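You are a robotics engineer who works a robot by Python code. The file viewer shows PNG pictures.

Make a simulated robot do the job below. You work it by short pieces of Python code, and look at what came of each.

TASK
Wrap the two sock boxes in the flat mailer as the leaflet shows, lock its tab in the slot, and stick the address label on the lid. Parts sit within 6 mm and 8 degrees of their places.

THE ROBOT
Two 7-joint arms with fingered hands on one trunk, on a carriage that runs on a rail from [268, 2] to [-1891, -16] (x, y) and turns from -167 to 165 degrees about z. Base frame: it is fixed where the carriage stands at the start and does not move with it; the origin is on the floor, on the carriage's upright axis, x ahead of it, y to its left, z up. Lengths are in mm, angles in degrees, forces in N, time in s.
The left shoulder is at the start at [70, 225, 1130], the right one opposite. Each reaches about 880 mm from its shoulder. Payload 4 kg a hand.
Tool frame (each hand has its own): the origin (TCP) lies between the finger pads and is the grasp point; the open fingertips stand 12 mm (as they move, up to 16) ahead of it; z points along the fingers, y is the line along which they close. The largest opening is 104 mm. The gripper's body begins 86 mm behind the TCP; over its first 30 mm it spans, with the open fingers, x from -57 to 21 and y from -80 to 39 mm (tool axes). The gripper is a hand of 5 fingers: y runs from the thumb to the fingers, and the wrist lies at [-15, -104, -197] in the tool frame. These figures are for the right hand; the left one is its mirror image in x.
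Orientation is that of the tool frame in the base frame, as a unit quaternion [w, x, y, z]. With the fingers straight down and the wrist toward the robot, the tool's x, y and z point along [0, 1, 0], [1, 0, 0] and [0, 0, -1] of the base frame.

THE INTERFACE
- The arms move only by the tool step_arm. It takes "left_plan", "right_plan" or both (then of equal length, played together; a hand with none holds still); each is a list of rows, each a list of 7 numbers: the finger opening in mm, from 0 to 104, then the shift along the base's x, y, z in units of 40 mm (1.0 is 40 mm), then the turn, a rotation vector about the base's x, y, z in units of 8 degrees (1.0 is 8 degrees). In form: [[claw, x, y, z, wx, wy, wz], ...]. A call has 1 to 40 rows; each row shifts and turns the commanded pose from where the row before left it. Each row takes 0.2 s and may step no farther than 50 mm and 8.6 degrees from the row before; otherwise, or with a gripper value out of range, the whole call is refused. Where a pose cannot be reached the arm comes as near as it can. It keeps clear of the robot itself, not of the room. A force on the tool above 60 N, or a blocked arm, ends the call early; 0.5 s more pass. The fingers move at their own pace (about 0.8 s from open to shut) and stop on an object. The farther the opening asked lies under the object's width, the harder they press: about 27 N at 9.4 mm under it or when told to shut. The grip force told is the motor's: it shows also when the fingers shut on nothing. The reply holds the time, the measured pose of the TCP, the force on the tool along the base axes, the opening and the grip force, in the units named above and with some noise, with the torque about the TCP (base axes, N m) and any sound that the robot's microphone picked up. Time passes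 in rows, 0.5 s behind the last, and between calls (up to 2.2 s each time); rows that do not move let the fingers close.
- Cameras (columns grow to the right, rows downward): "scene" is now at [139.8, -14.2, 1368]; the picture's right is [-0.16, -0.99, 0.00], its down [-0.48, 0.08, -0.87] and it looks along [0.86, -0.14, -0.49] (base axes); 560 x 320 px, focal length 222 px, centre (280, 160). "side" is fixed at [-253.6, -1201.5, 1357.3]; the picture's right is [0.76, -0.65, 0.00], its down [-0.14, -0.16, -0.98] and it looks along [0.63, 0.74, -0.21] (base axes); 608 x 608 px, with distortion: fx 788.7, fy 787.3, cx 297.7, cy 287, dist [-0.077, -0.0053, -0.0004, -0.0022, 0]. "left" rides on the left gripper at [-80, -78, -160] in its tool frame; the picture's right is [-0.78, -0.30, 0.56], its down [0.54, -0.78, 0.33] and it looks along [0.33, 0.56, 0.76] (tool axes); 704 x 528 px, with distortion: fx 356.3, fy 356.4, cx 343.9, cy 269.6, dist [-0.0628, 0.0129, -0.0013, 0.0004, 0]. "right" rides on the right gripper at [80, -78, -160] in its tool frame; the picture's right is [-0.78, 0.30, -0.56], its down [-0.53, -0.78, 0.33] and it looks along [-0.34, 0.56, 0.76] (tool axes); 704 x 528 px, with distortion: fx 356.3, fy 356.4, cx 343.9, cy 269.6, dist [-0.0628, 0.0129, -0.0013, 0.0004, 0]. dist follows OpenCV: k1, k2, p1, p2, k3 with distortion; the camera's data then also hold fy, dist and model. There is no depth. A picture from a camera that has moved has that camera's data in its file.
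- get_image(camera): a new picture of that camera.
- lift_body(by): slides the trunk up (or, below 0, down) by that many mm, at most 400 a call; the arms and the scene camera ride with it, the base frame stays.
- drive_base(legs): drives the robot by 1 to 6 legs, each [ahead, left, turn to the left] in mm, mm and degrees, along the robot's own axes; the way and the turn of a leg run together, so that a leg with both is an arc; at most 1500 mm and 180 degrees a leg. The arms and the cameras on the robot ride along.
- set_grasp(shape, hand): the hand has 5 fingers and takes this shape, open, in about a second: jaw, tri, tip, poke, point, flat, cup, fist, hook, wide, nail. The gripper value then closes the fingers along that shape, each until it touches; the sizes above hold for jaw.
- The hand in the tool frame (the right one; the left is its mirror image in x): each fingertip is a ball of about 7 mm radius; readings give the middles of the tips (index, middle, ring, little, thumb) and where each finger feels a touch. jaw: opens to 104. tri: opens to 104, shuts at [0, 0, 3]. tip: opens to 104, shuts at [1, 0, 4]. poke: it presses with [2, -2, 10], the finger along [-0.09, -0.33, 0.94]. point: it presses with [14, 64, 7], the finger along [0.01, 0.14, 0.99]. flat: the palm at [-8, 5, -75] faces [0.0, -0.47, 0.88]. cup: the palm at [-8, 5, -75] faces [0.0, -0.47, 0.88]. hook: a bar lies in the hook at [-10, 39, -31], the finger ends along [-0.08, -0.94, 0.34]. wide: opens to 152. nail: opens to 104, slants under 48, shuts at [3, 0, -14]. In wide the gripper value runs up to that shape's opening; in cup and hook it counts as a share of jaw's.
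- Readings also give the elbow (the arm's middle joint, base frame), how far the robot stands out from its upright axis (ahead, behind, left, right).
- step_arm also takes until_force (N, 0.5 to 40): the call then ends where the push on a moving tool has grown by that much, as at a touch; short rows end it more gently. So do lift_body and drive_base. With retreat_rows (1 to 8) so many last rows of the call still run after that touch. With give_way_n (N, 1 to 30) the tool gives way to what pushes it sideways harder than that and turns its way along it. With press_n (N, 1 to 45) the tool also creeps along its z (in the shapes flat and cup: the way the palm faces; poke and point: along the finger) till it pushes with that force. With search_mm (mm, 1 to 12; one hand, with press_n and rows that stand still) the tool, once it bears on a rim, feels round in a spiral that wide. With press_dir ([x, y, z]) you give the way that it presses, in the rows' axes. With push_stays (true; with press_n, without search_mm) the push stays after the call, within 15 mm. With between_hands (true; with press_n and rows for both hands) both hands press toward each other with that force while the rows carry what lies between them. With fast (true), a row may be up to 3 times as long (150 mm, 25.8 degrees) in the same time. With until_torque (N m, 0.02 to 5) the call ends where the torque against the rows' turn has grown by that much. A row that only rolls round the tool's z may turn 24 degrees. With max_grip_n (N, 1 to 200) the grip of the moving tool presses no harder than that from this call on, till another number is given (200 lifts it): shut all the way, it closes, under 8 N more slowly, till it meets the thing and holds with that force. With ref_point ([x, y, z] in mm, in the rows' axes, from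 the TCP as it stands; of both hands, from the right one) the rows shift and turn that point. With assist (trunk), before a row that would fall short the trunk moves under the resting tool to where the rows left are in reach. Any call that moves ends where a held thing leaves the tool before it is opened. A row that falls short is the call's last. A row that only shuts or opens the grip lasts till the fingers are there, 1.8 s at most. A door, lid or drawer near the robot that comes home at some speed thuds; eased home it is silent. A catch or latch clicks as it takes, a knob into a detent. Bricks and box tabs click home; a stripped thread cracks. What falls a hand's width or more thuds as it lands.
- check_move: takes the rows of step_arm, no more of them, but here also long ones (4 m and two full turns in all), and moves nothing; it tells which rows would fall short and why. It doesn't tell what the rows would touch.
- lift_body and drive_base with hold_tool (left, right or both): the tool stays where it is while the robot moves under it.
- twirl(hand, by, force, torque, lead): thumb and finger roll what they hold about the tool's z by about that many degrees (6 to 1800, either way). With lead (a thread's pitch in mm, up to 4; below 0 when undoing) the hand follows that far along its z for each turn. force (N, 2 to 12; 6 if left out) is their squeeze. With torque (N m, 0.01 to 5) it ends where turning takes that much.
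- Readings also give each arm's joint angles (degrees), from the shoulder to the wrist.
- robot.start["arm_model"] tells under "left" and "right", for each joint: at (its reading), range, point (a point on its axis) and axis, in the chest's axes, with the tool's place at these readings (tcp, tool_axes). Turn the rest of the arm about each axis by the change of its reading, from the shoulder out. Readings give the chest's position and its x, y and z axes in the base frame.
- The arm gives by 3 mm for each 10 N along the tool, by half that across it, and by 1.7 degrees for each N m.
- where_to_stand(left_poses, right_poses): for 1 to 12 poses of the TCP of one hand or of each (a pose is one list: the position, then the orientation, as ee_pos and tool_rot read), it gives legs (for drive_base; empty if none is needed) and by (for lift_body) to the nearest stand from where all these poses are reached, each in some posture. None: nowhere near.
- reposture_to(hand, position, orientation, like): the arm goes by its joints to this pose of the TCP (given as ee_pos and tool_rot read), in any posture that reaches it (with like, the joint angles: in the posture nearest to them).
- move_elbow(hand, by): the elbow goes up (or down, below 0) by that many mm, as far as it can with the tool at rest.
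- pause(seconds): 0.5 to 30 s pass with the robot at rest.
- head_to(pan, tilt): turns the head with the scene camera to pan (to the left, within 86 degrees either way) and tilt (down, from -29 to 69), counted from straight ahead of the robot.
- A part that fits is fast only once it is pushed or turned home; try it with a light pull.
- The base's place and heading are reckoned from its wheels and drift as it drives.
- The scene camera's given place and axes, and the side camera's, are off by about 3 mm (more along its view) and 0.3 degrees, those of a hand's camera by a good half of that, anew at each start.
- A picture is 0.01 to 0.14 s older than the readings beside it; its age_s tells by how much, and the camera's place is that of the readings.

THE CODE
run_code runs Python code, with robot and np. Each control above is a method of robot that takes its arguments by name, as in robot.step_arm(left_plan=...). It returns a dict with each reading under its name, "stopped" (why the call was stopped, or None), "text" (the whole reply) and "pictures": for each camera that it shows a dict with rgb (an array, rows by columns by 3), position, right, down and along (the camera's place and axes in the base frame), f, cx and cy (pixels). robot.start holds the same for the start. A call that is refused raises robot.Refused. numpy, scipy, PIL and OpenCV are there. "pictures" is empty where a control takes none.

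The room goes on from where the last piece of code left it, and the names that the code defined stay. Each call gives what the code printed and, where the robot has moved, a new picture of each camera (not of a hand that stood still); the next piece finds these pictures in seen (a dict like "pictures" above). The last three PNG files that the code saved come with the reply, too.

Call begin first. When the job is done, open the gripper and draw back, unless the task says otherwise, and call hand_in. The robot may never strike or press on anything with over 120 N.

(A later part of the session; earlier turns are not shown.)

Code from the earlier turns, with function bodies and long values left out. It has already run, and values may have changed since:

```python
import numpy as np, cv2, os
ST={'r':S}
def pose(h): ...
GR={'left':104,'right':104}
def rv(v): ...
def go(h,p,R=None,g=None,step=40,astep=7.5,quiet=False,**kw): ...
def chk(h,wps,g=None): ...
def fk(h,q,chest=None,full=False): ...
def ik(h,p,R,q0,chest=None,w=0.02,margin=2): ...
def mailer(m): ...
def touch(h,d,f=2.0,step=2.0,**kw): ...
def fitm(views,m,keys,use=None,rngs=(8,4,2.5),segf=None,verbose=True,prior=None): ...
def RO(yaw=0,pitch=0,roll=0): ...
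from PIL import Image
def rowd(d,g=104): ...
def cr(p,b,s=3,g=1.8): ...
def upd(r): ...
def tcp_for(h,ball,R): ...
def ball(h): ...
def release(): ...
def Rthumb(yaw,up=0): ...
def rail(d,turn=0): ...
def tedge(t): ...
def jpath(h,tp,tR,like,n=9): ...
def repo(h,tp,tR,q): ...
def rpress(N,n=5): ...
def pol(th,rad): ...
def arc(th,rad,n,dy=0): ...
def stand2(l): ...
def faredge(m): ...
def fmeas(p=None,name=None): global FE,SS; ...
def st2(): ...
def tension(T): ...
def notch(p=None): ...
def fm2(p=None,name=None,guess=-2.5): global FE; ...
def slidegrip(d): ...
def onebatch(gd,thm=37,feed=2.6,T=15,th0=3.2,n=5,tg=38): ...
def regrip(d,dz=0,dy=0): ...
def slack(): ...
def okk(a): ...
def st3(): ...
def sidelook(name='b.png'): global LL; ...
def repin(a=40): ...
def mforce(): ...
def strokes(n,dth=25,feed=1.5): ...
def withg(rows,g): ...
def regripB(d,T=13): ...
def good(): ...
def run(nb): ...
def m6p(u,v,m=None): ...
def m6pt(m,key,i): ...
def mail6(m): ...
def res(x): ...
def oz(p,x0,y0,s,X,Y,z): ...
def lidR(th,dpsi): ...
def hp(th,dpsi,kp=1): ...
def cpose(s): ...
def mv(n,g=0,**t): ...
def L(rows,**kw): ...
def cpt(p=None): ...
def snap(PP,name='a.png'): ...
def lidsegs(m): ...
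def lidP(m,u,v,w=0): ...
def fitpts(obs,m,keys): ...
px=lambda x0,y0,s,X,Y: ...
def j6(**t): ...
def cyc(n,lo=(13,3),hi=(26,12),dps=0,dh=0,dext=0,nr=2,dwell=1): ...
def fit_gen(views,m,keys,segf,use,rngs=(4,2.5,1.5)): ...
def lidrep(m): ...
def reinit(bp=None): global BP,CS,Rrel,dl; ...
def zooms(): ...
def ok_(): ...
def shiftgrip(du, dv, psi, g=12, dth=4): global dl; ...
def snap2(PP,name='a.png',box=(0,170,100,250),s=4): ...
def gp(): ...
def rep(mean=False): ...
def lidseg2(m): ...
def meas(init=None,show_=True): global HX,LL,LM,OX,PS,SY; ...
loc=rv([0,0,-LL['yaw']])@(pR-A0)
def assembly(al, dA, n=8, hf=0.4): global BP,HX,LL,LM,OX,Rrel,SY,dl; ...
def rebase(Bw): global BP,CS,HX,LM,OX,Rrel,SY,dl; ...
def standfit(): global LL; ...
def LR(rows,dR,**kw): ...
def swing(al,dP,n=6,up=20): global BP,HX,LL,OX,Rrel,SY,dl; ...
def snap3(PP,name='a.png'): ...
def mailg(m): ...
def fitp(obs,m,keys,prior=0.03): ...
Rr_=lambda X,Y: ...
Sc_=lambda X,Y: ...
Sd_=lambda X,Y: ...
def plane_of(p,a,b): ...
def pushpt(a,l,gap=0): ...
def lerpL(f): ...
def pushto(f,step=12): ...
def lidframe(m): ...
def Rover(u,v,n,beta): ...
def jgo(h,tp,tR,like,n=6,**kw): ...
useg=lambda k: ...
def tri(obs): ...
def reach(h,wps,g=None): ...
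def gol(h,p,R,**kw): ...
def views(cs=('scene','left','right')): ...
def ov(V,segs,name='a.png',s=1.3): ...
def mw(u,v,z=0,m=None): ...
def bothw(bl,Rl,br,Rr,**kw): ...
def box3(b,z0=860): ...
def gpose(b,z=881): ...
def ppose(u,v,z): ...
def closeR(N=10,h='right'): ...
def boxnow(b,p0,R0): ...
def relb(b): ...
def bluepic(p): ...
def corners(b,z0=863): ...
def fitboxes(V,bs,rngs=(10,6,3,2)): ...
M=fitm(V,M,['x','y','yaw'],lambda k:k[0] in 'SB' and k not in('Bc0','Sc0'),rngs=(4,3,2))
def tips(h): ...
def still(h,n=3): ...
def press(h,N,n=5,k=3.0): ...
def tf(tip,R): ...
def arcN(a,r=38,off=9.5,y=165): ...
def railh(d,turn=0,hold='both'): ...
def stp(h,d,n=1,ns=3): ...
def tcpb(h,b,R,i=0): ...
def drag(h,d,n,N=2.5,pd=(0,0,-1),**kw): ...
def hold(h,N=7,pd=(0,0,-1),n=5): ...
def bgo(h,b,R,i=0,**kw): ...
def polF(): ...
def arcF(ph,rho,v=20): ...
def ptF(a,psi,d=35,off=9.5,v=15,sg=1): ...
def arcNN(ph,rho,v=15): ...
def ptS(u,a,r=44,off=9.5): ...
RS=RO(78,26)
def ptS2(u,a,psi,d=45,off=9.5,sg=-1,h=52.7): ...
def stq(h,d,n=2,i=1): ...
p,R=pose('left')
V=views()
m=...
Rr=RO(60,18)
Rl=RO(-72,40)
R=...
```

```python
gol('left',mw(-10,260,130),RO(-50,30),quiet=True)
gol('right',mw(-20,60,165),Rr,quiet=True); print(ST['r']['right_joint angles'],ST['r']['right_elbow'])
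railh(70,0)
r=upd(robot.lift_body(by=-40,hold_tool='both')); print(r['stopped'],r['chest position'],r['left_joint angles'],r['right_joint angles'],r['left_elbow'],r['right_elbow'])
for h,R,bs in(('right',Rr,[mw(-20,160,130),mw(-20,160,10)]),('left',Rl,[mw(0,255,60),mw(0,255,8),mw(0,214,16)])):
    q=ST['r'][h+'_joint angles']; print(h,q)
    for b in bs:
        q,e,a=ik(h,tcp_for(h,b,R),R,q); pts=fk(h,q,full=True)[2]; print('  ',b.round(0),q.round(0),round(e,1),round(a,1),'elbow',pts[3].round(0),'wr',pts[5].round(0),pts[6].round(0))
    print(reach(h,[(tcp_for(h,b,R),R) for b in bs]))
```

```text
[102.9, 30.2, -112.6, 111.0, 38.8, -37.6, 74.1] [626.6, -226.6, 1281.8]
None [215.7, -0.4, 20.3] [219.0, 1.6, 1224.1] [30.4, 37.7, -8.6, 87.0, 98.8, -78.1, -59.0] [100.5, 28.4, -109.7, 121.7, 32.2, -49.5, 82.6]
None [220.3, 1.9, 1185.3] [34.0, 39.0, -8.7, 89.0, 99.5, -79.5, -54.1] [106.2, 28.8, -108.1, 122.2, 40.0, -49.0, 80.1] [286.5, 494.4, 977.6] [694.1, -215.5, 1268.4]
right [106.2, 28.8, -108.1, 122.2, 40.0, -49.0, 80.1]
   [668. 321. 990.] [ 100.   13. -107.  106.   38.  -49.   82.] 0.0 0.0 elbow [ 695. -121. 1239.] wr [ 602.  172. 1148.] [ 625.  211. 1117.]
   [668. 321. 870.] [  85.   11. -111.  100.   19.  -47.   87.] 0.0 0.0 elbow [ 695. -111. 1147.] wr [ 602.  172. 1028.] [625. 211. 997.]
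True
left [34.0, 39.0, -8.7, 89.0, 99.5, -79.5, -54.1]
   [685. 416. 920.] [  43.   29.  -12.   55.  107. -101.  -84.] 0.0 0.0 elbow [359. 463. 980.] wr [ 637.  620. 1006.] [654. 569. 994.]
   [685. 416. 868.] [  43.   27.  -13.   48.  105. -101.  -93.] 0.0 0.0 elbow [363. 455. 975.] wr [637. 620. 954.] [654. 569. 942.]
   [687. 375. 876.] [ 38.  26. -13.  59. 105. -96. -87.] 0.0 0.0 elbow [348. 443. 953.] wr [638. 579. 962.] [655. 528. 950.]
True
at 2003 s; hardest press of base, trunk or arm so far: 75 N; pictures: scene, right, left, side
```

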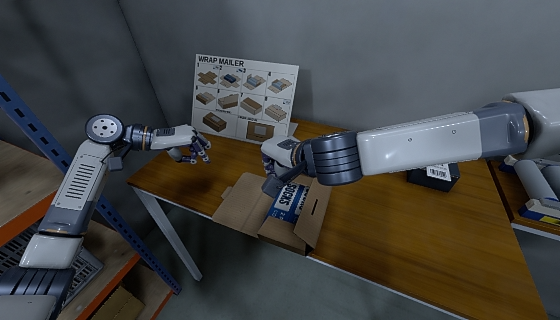

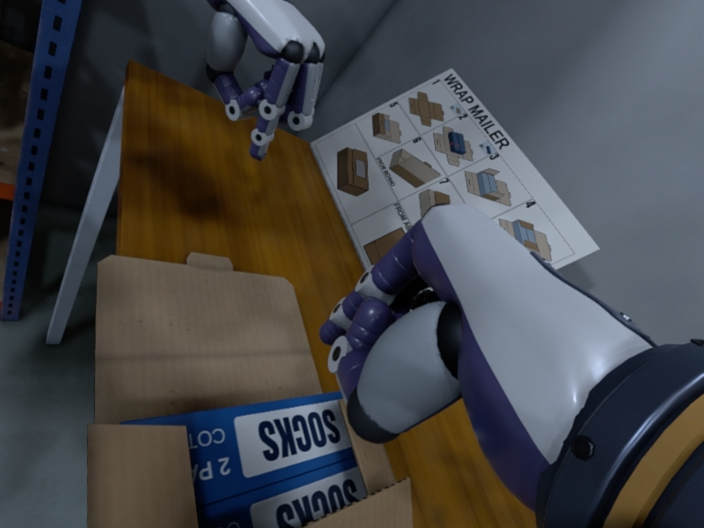

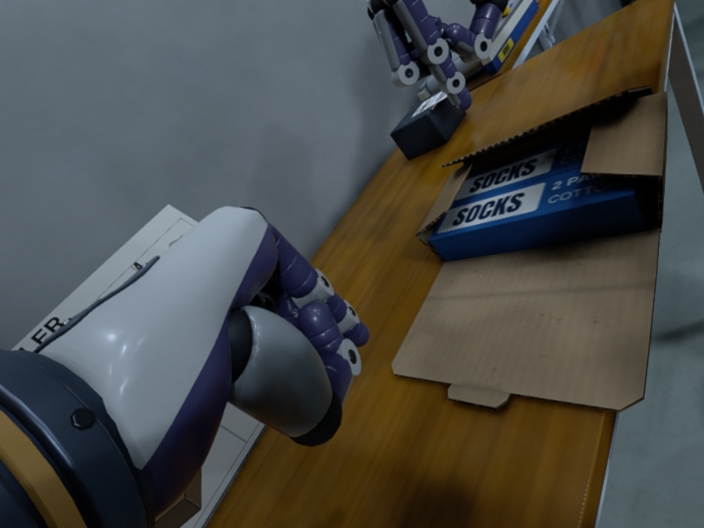

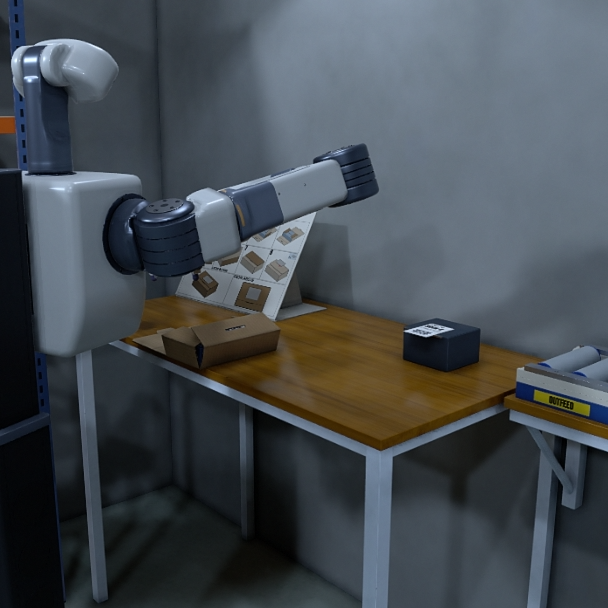

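```python
still('right',2); V=views()
m=fitm(V,M,['x','y','yaw'],use=lambda k:k[0] in'B' and k[1]!='c',rngs=(10,5,2.5))
m=fitm(V,m,['aT'],use=lambda k:k[0] in'T',rngs=(4,2)); M.update(m)
gol('right',tcp_for('right',mw(-20,155,130),Rr),Rr,quiet=True)
gol('right',tcp_for('right',mw(-20,160,24),Rr),Rr,quiet=True)
touch('right',(0,0,-18),2.0); hold('right',11,n=6)
gol('left',tcp_for('left',mw(0,256,60),Rl),Rl,quiet=True)
gol('left',tcp_for('left',mw(0,250,20),Rl),Rl,quiet=True)
touch('left',(0,0,-16),1.5); print(still('left',3),ball('left'),ST['r']['left_elbow'])
V=views(); ov(V[1:],list(mailer(M).values())); Image.fromarray(cr(V[1][1],(300,230,480,400),5,1.8)).save('b.png')
```

```text
{'x': 692.1, 'y': 158.2, 'yaw': 1.5} n 198 med 0.51
{'aT': 15.4} n 18 med 0.49
t=2008.8 stopped=stopped in row 9 (right hand): the force on the tool changed by as much as was asked; the commanded pose now lies on the row's line, as far along as the tool got
  right p=[669.1, 317.7, 872.6] q=[0.041, 0.255, 0.954, 0.152] F=[0.0, 0.3, -0.4] T=[0.03, 0.04, 0.02] gap=0.1 gf=0.1
  right_touch: [[3.9, 1.5, 10.3], None, None, None, None]
  hold right None [1.1, -2.4, 9.2] [667.7 320.9 868.5]
t=2015.9 stopped=stopped in row 8 (left hand): the force on the tool changed by as much as was asked; the commanded pose now lies on the row's line, as far along as the tool got
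  left p=[688.1, 412.7, 868.0] q=[0.339, 0.928, 0.146, 0.052] F=[0.2, -1.0, 1.4] T=[-0.02, 0.03, 0.03] gap=0.1 gf=0.1
  left_touch: [[-1.1, -2.6, 8.0], None, None, None, None]
  right_touch: [[5.7, -3.8, 9.2], None, None, None, None]
[0.  0.3 1.1] [686.3 409.5 866.7] [361.7, 455.9, 976.8]
at 2017 s; hardest press of base, trunk or arm so far: 75 N; pictures: scene, right, left, side, a.png, b.png
```

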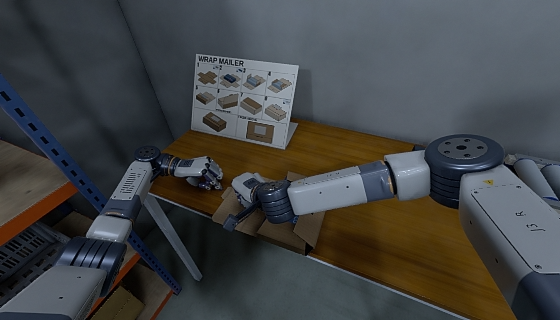

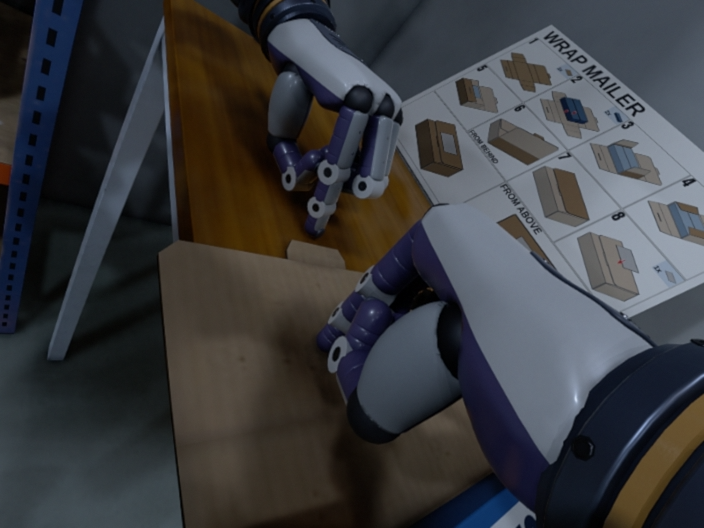

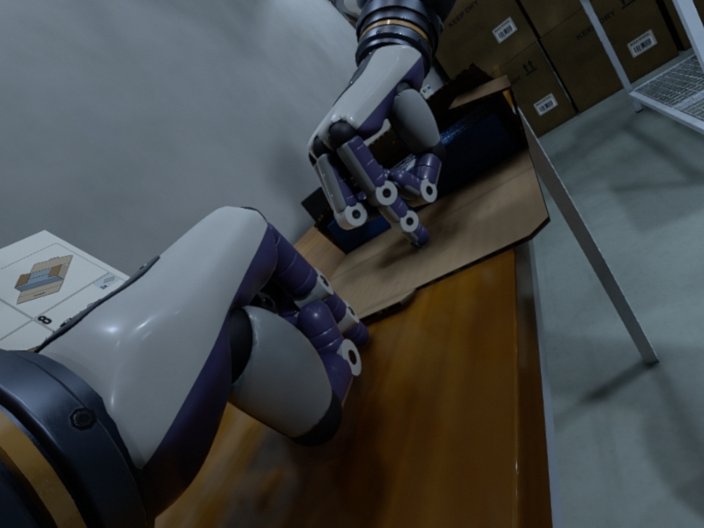

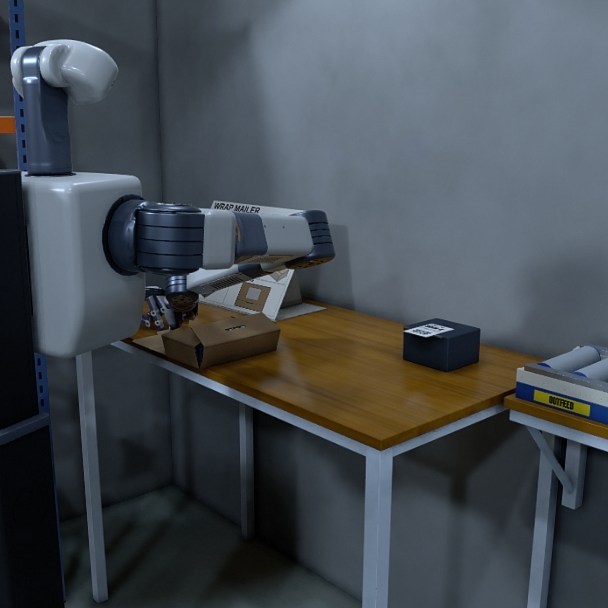

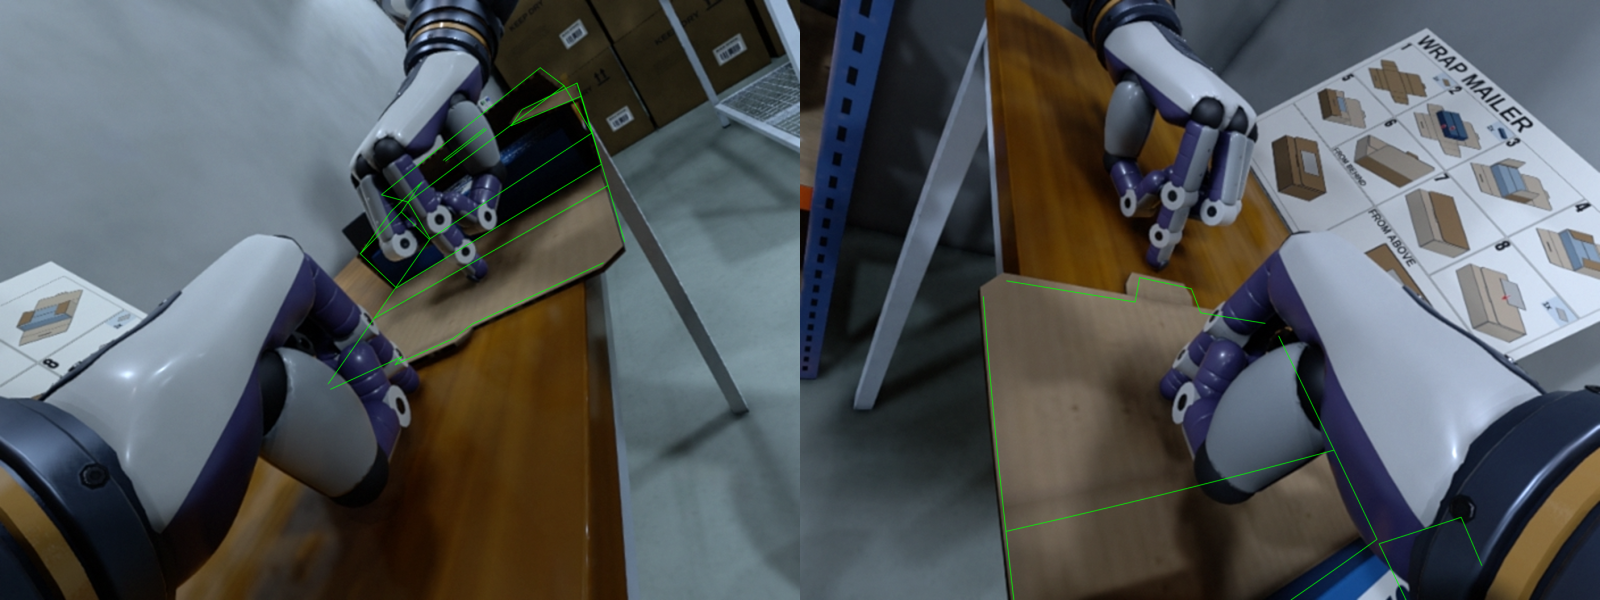

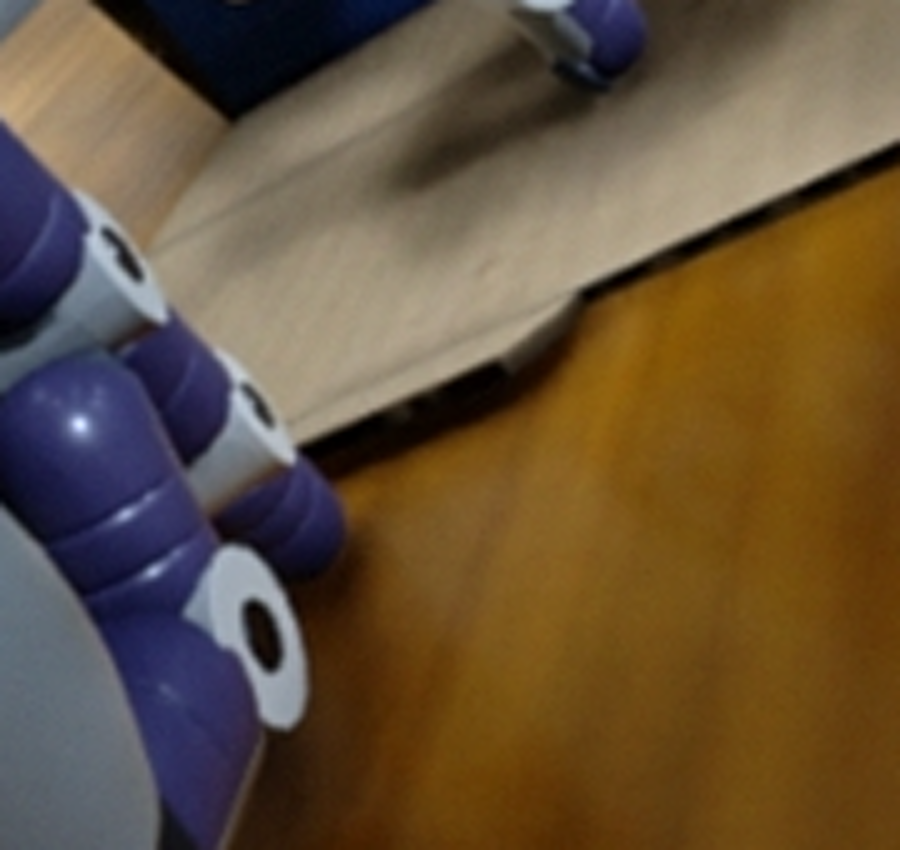

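```python
def dragL(d,n,N=1.0,pd=(0,0,-1),h='left'):
    r=upd(robot.step_arm(**{h+'_plan':[rowd(np.array(d,float)/n,GR[h])]*n},press_n=N,press_dir=list(map(float,pd))))
    print('  ',r['stopped'],r[h+'_wrist_force'],loc(tips(h)[0]),r.get(h+'_touch'),ST['r']['right_wrist_force'])
def loc(p): return (rv([0,0,-M['yaw']])@(np.array(p)-mw(0,0,0))).round(1)
dragL((0,-10,0),6); dragL((0,-4,0),4); dragL((0,-3,0),4)
V=views(); Image.fromarray(np.hstack([cr(V[1][1],(300,230,480,400),5,1.8),cr(V[2][1],(240,160,420,330),5,1.8)])).save('b.png')
```

```text
None [0.8, 1.7, 1.0] [ -0.6 241.3   5.8] [[-3.6, 1.6, 8.5], None, None, None, None] [1.4, 0.4, 11.5]
   None [0.5, 4.4, 1.8] [ -0.7 241.6   5.3] [[-5.2, -1.0, 7.4], None, None, None, None] [1.4, 1.4, 12.9]
   None [-1.4, 6.2, 1.4] [ -1.4 239.9   4.8] [[-4.8, 1.3, 8.4], None, None, None, None] [2.5, -1.0, 11.0]
at 2022 s; hardest press of base, trunk or arm so far: 75 N; pictures: scene, left, side, b.png
```

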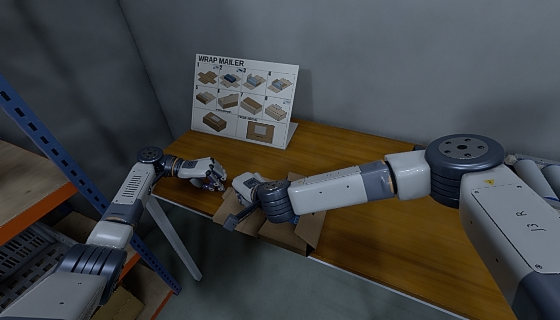

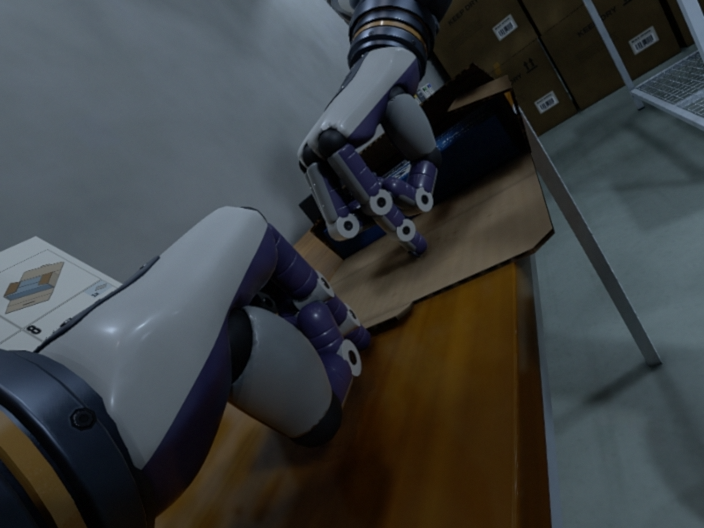

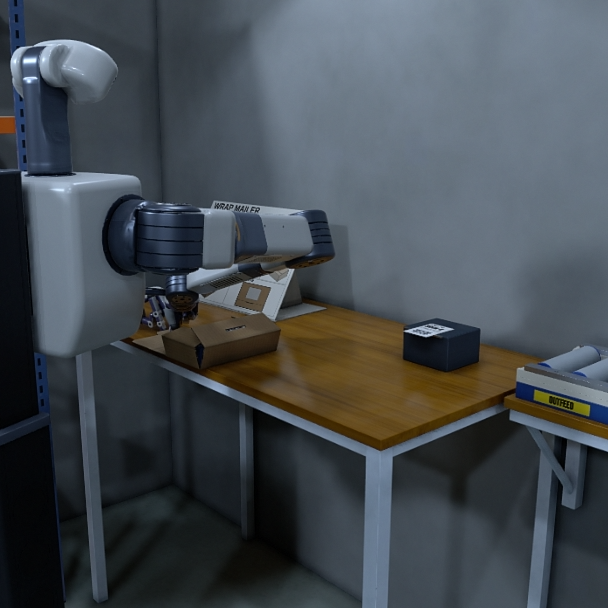

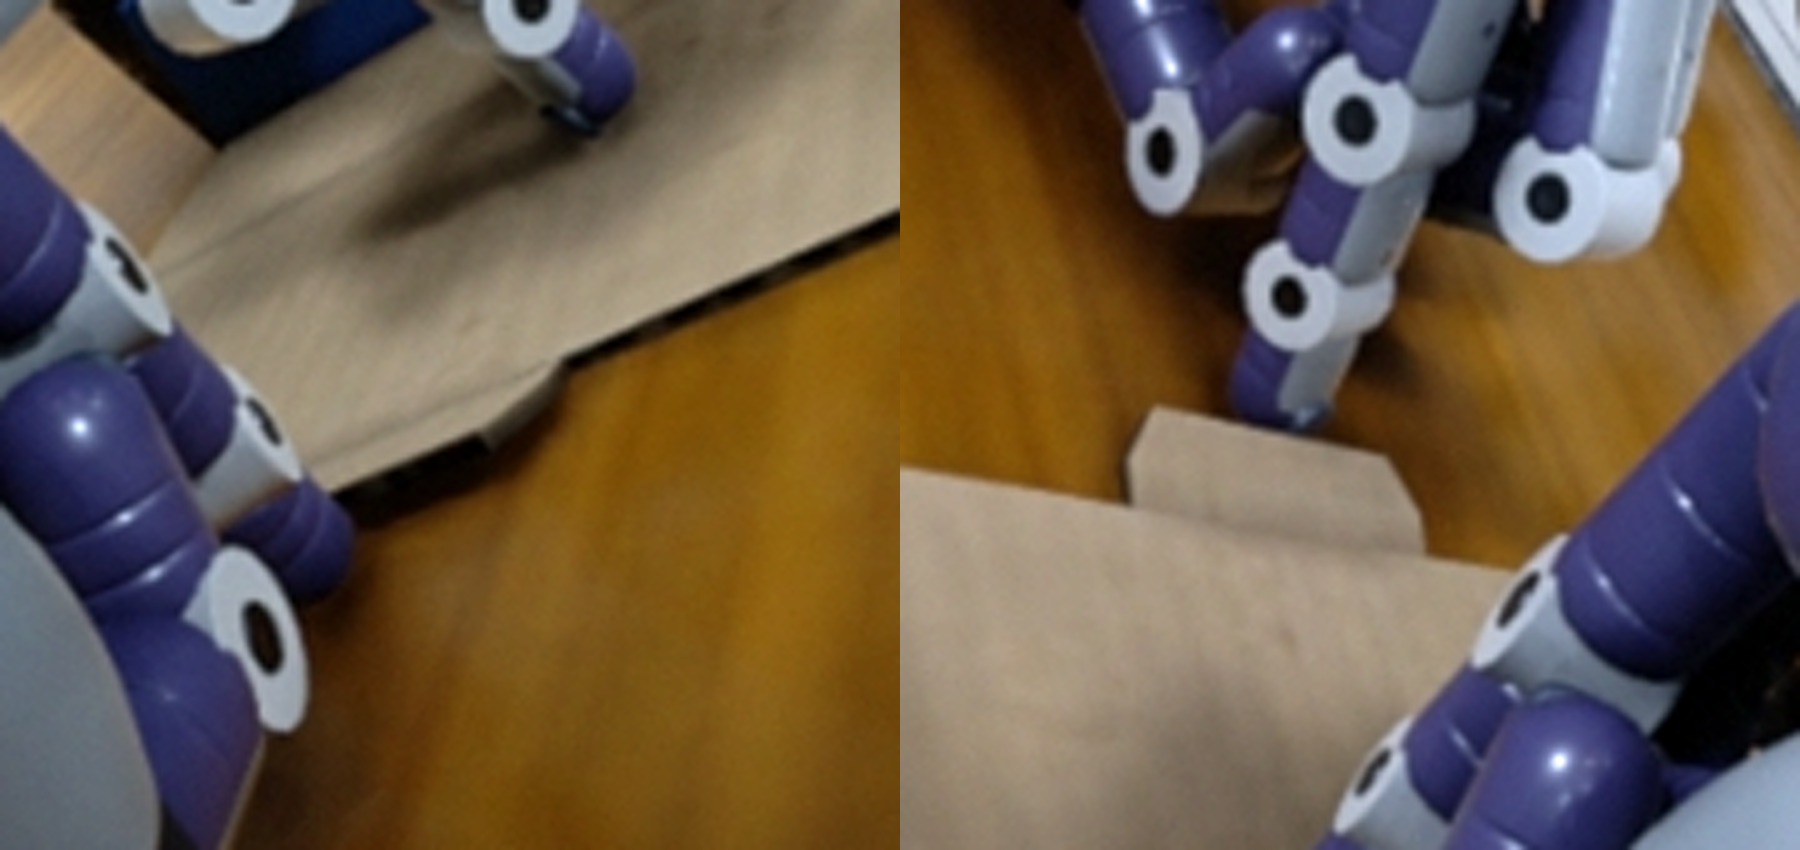

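```python
F=stq('left',(0,-0.5,3.5),3,i=0)
F=stq('left',(0,-2,3),3,i=0)
F=stq('left',(0,-3,1),3,i=0)
V=views(); Image.fromarray(np.hstack([cr(V[1][1],(300,230,480,400),5,1.8),cr(V[2][1],(240,160,420,330),5,1.8)])).save('b.png')
```

```text
[ 0.1  5.4 -0.8] [ -0.3 235.   10.2] [[-5.5, 3.5, 10.1], None, None, None, None]
   [ 0.9  5.5 -0.9] [ -0.7 234.2  12.9] [[-4.6, 0.3, 10.1], None, None, None, None]
   [0.2 1.9 0.2] [ -2.1 233.7  13.2] [[-6.6, -5.7, 9.2], None, None, None, None]
at 2028 s; hardest press of base, trunk or arm so far: 75 N; pictures: scene, left, side, b.png
```

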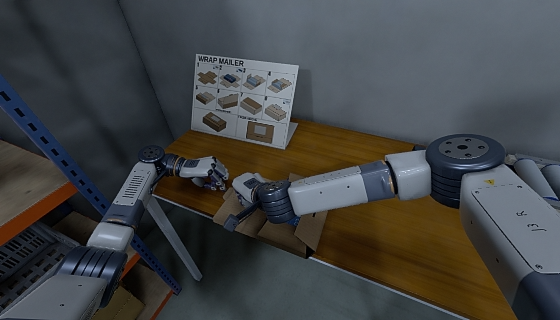

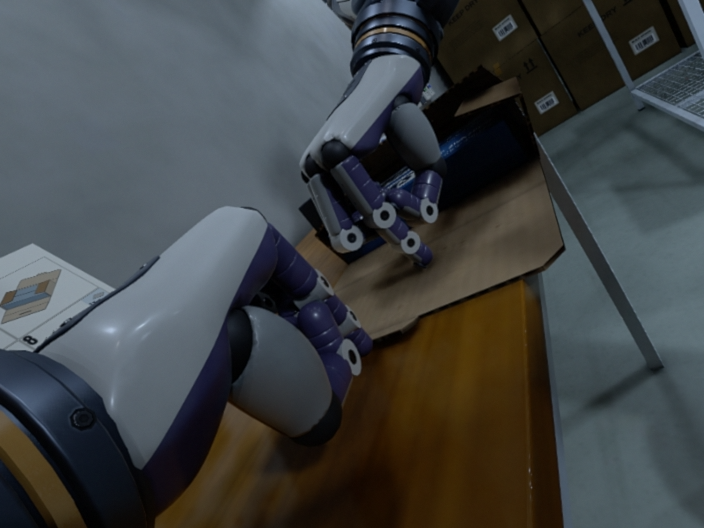

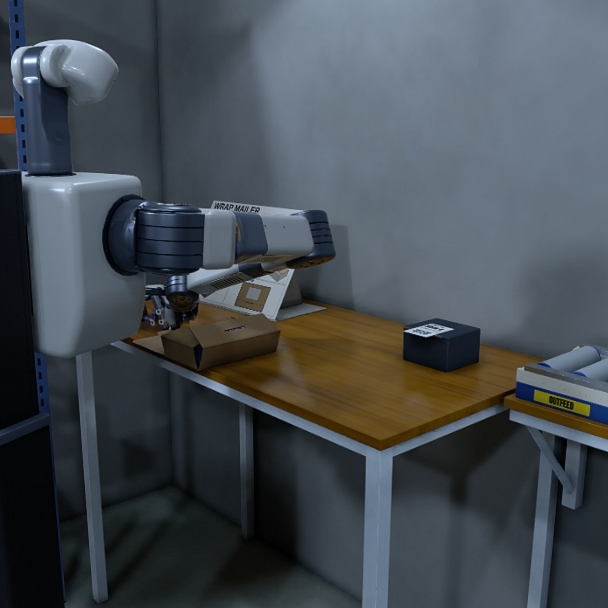

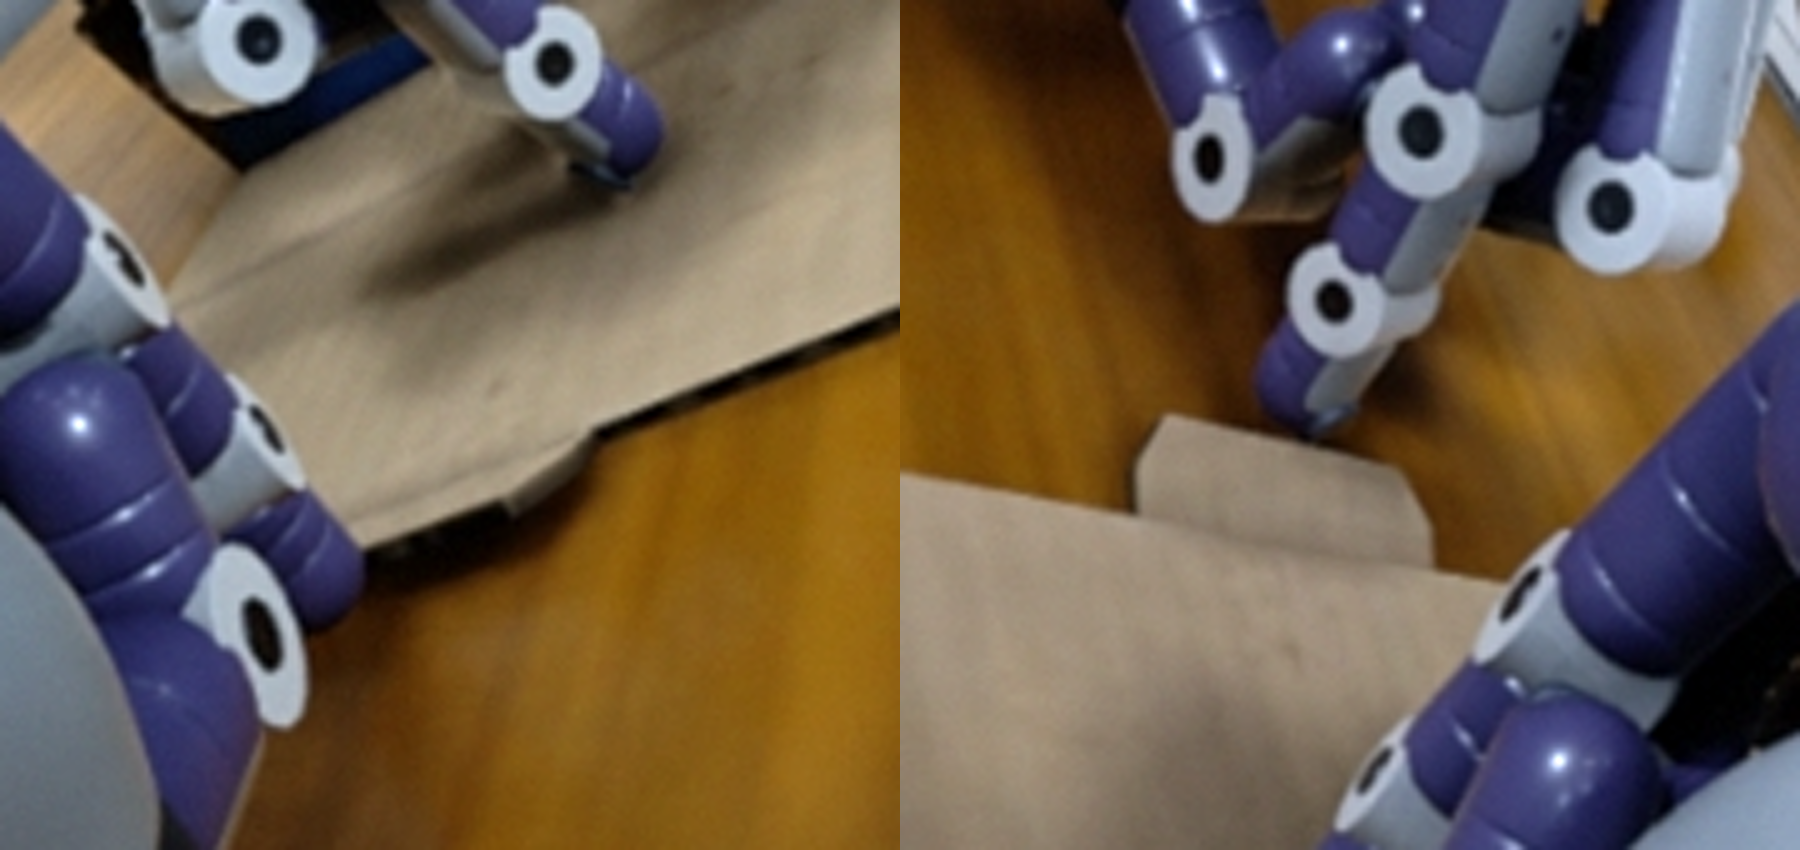

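```python
p,R=pose('left'); go('left',p+[0,20,5],R,step=6,quiet=True); gol('left',mw(10,265,75),RO(-80,20),quiet=True)
r=upd(robot.set_grasp(shape='nail',hand='left')); GR['left']=38; still('left',4); print(ST['r']['left_fingertips'])
p,R=pose('right'); go('right',p+[0,0,25],R,step=8,quiet=True)
Rr=RO(55,22)
gol('right',tcp_for('right',mw(-75,168,26),Rr),Rr,quiet=True); still('right',2)
V=views()
m=fitm(V,M,['x','y','yaw'],use=lambda k:k[0] in'B' and k[1]!='c',rngs=(10,5,2.5))
m=fitm(V,m,['aT'],use=lambda k:k[0] in'T',rngs=(4,2)); M.update(m)
touch('right',(0,0,-20),2.0); hold('right',11,n=6); print(ST['r']['right_joint angles'])
Rl=RO(-84,12)
bgo('left',mw(8,252,40),Rl,i=4); bgo('left',mw(8,250,18),Rl,i=4)
V=views(); ov(V,list(mailer(M).values()))
```

```text
[[-0.6, 26.2, -14.4], [9.0, -4.1, -47.1], [24.6, -7.1, -54.8], [37.6, -8.0, -60.5], [-1.4, -26.7, -15.3]]
{'x': 688.4, 'y': 153.2, 'yaw': 0.7} n 125 med 0.23
{'aT': 17.4} n 12 med 0.08
t=2038.9 stopped=stopped in row 10 (right hand): the force on the tool changed by as much as was asked; the commanded pose now lies on the row's line, as far along as the tool got
  right p=[615.3, 322.7, 872.7] q=[0.057, 0.293, 0.937, 0.183] F=[0.2, 0.4, -0.2] T=[0.02, 0.0, -0.02] gap=0.1 gf=0.0
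  right_touch: [[2.4, -1.9, 9.2], None, None, None, None]
  hold right None [0.1, -2.2, 10.4] [613.1 323.4 868.1]
[79.0, 7.3, -109.9, 106.2, 9.1, -63.3, 94.8]
   None [ 0.1  0.1 -0.5] [693.3 404.3 898.1] [[-6.6, -5.7, 9.2], None, None, None, None]
   None [-0.1  0.  -0.1] [692.6 403.6 878.8] [[-6.6, -5.7, 9.2], None, None, None, None]
at 2044 s; hardest press of base, trunk or arm so far: 75 N; pictures: scene, right, left, side, a.png
```

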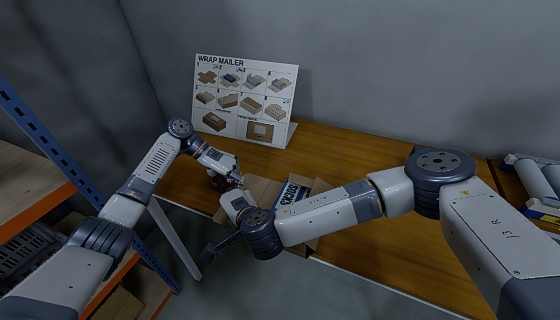

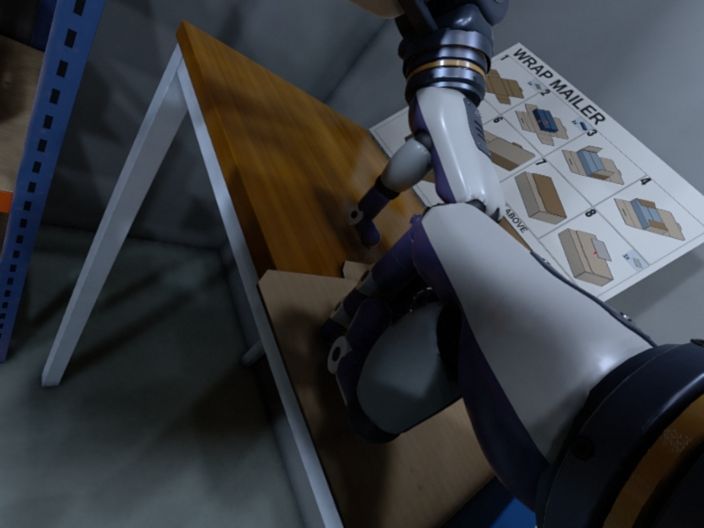

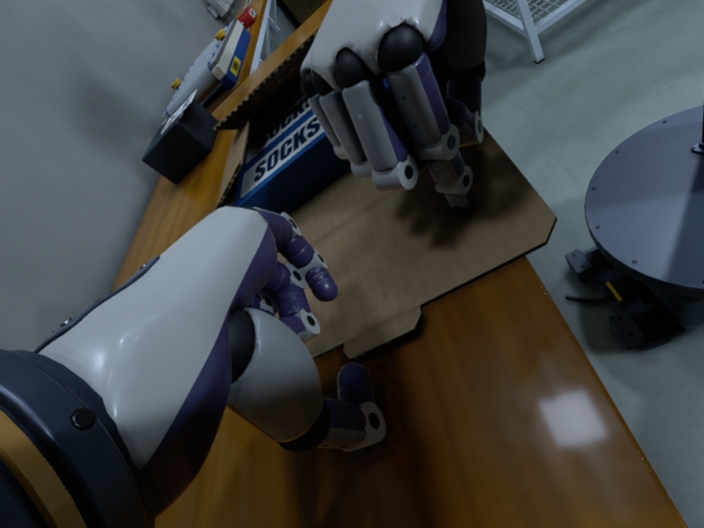

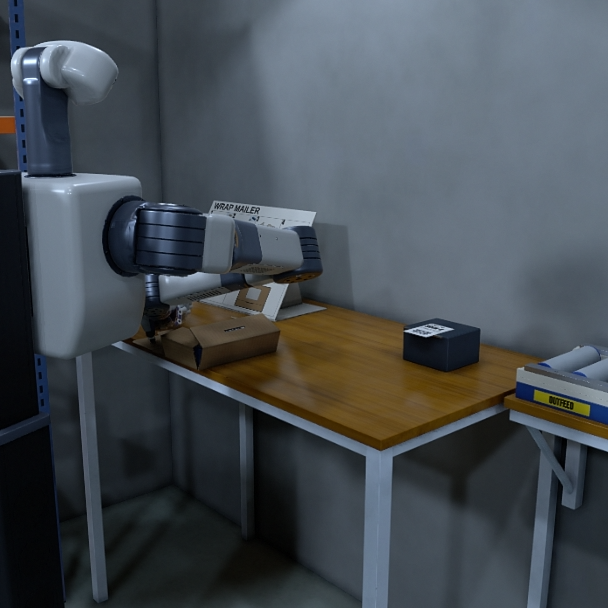

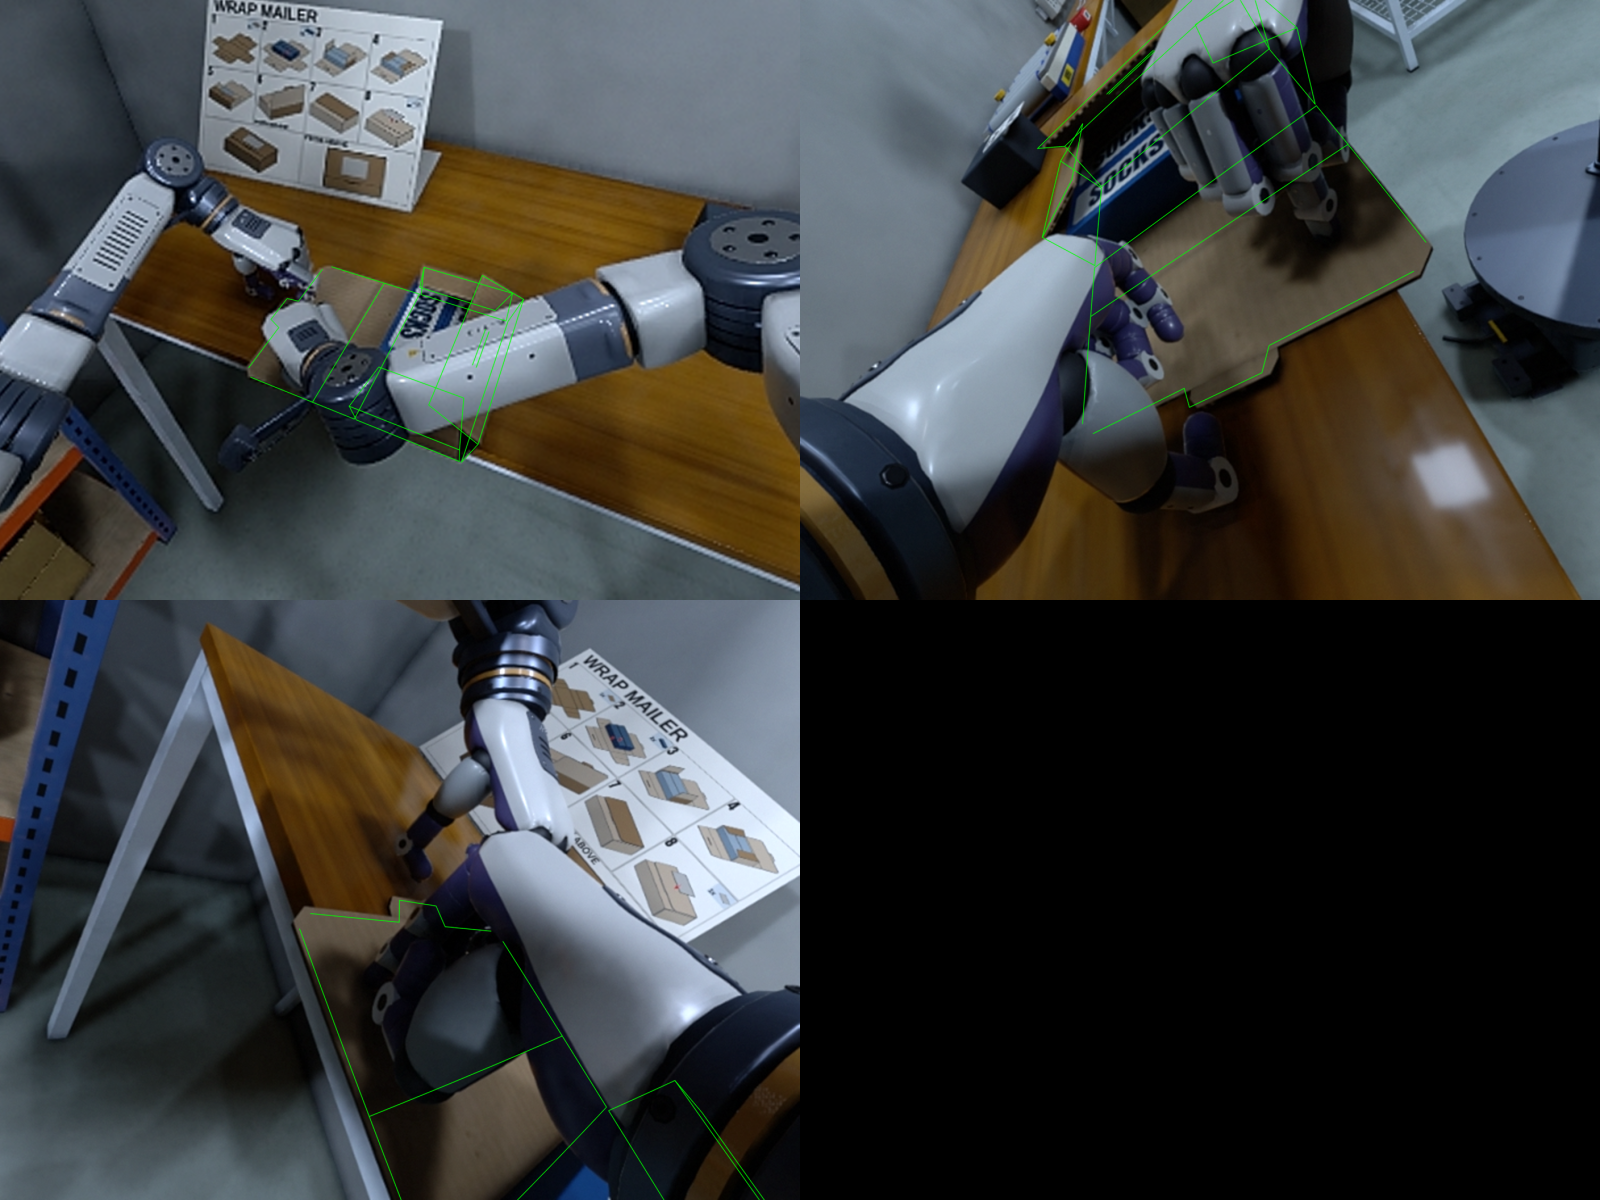

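```python
m=fitm(V[1:2],M,['x','y','yaw'],use=lambda k:k[0] in'B' and k[1]!='c',rngs=(6,3,2)); M.update(m)
def dragT(d,n,N=1.0,pd=(0,0,-1),h='left',i=4):
    r=upd(robot.step_arm(**{h+'_plan':[rowd(np.array(d,float)/n,GR[h])]*n},press_n=N,press_dir=list(map(float,pd))))
    print('  ',r['stopped'],r[h+'_wrist_force'],loc(tips(h)[i]),r.get(h+'_touch'),ST['r']['right_wrist_force'])
touch('left',(-3,0,-16),1.5)
dragT((0,-7,0),5,1.5); dragT((0,-3,0),3,1.5); dragT((0,-3,0),3,1.5)
V=views(); Image.fromarray(np.hstack([cr(V[1][1],(300,270,480,440),5,1.8),cr(V[2][1],(290,170,470,340),5,1.8)])).save('b.png')
```

```text
{'x': 688.0, 'y': 156.2, 'yaw': 0.9} n 39 med 0.03
t=2045.9 stopped=stopped in row 8 (left hand): the force on the tool changed by as much as was asked; the commanded pose now lies on the row's line, as far along as the tool got
  left p=[695.4, 375.0, 859.0] q=[0.106, 0.993, 0.048, 0.004] F=[1.0, 0.1, 1.7] T=[0.02, -0.04, -0.01] gap=38.1 gf=0.2
  left_touch: [None, None, None, None, [0.9, -50.1, -10.6]]
  right_touch: [[4.7, 3.9, 11.4], None, None, None, None]
   None [-0.3, -0.5, 1.3] [  6.  241.5   8. ] [None, None, None, None, [1.2, -50.0, -11.3]] [2.2, 1.7, 12.9]
   None [0.2, 0.4, 0.8] [  7.4 237.6   7.9] [None, None, None, None, [0.5, -49.6, -11.6]] [3.7, 3.9, 12.0]
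   None [0.9, 1.9, 2.0] [  5.6 235.5   7.6] [None, None, None, None, [0.6, -28.0, -8.3]] [2.6, 4.1, 11.8]
at 2050 s; hardest press of base, trunk or arm so far: 75 N; pictures: scene, right, left, side, b.png
```

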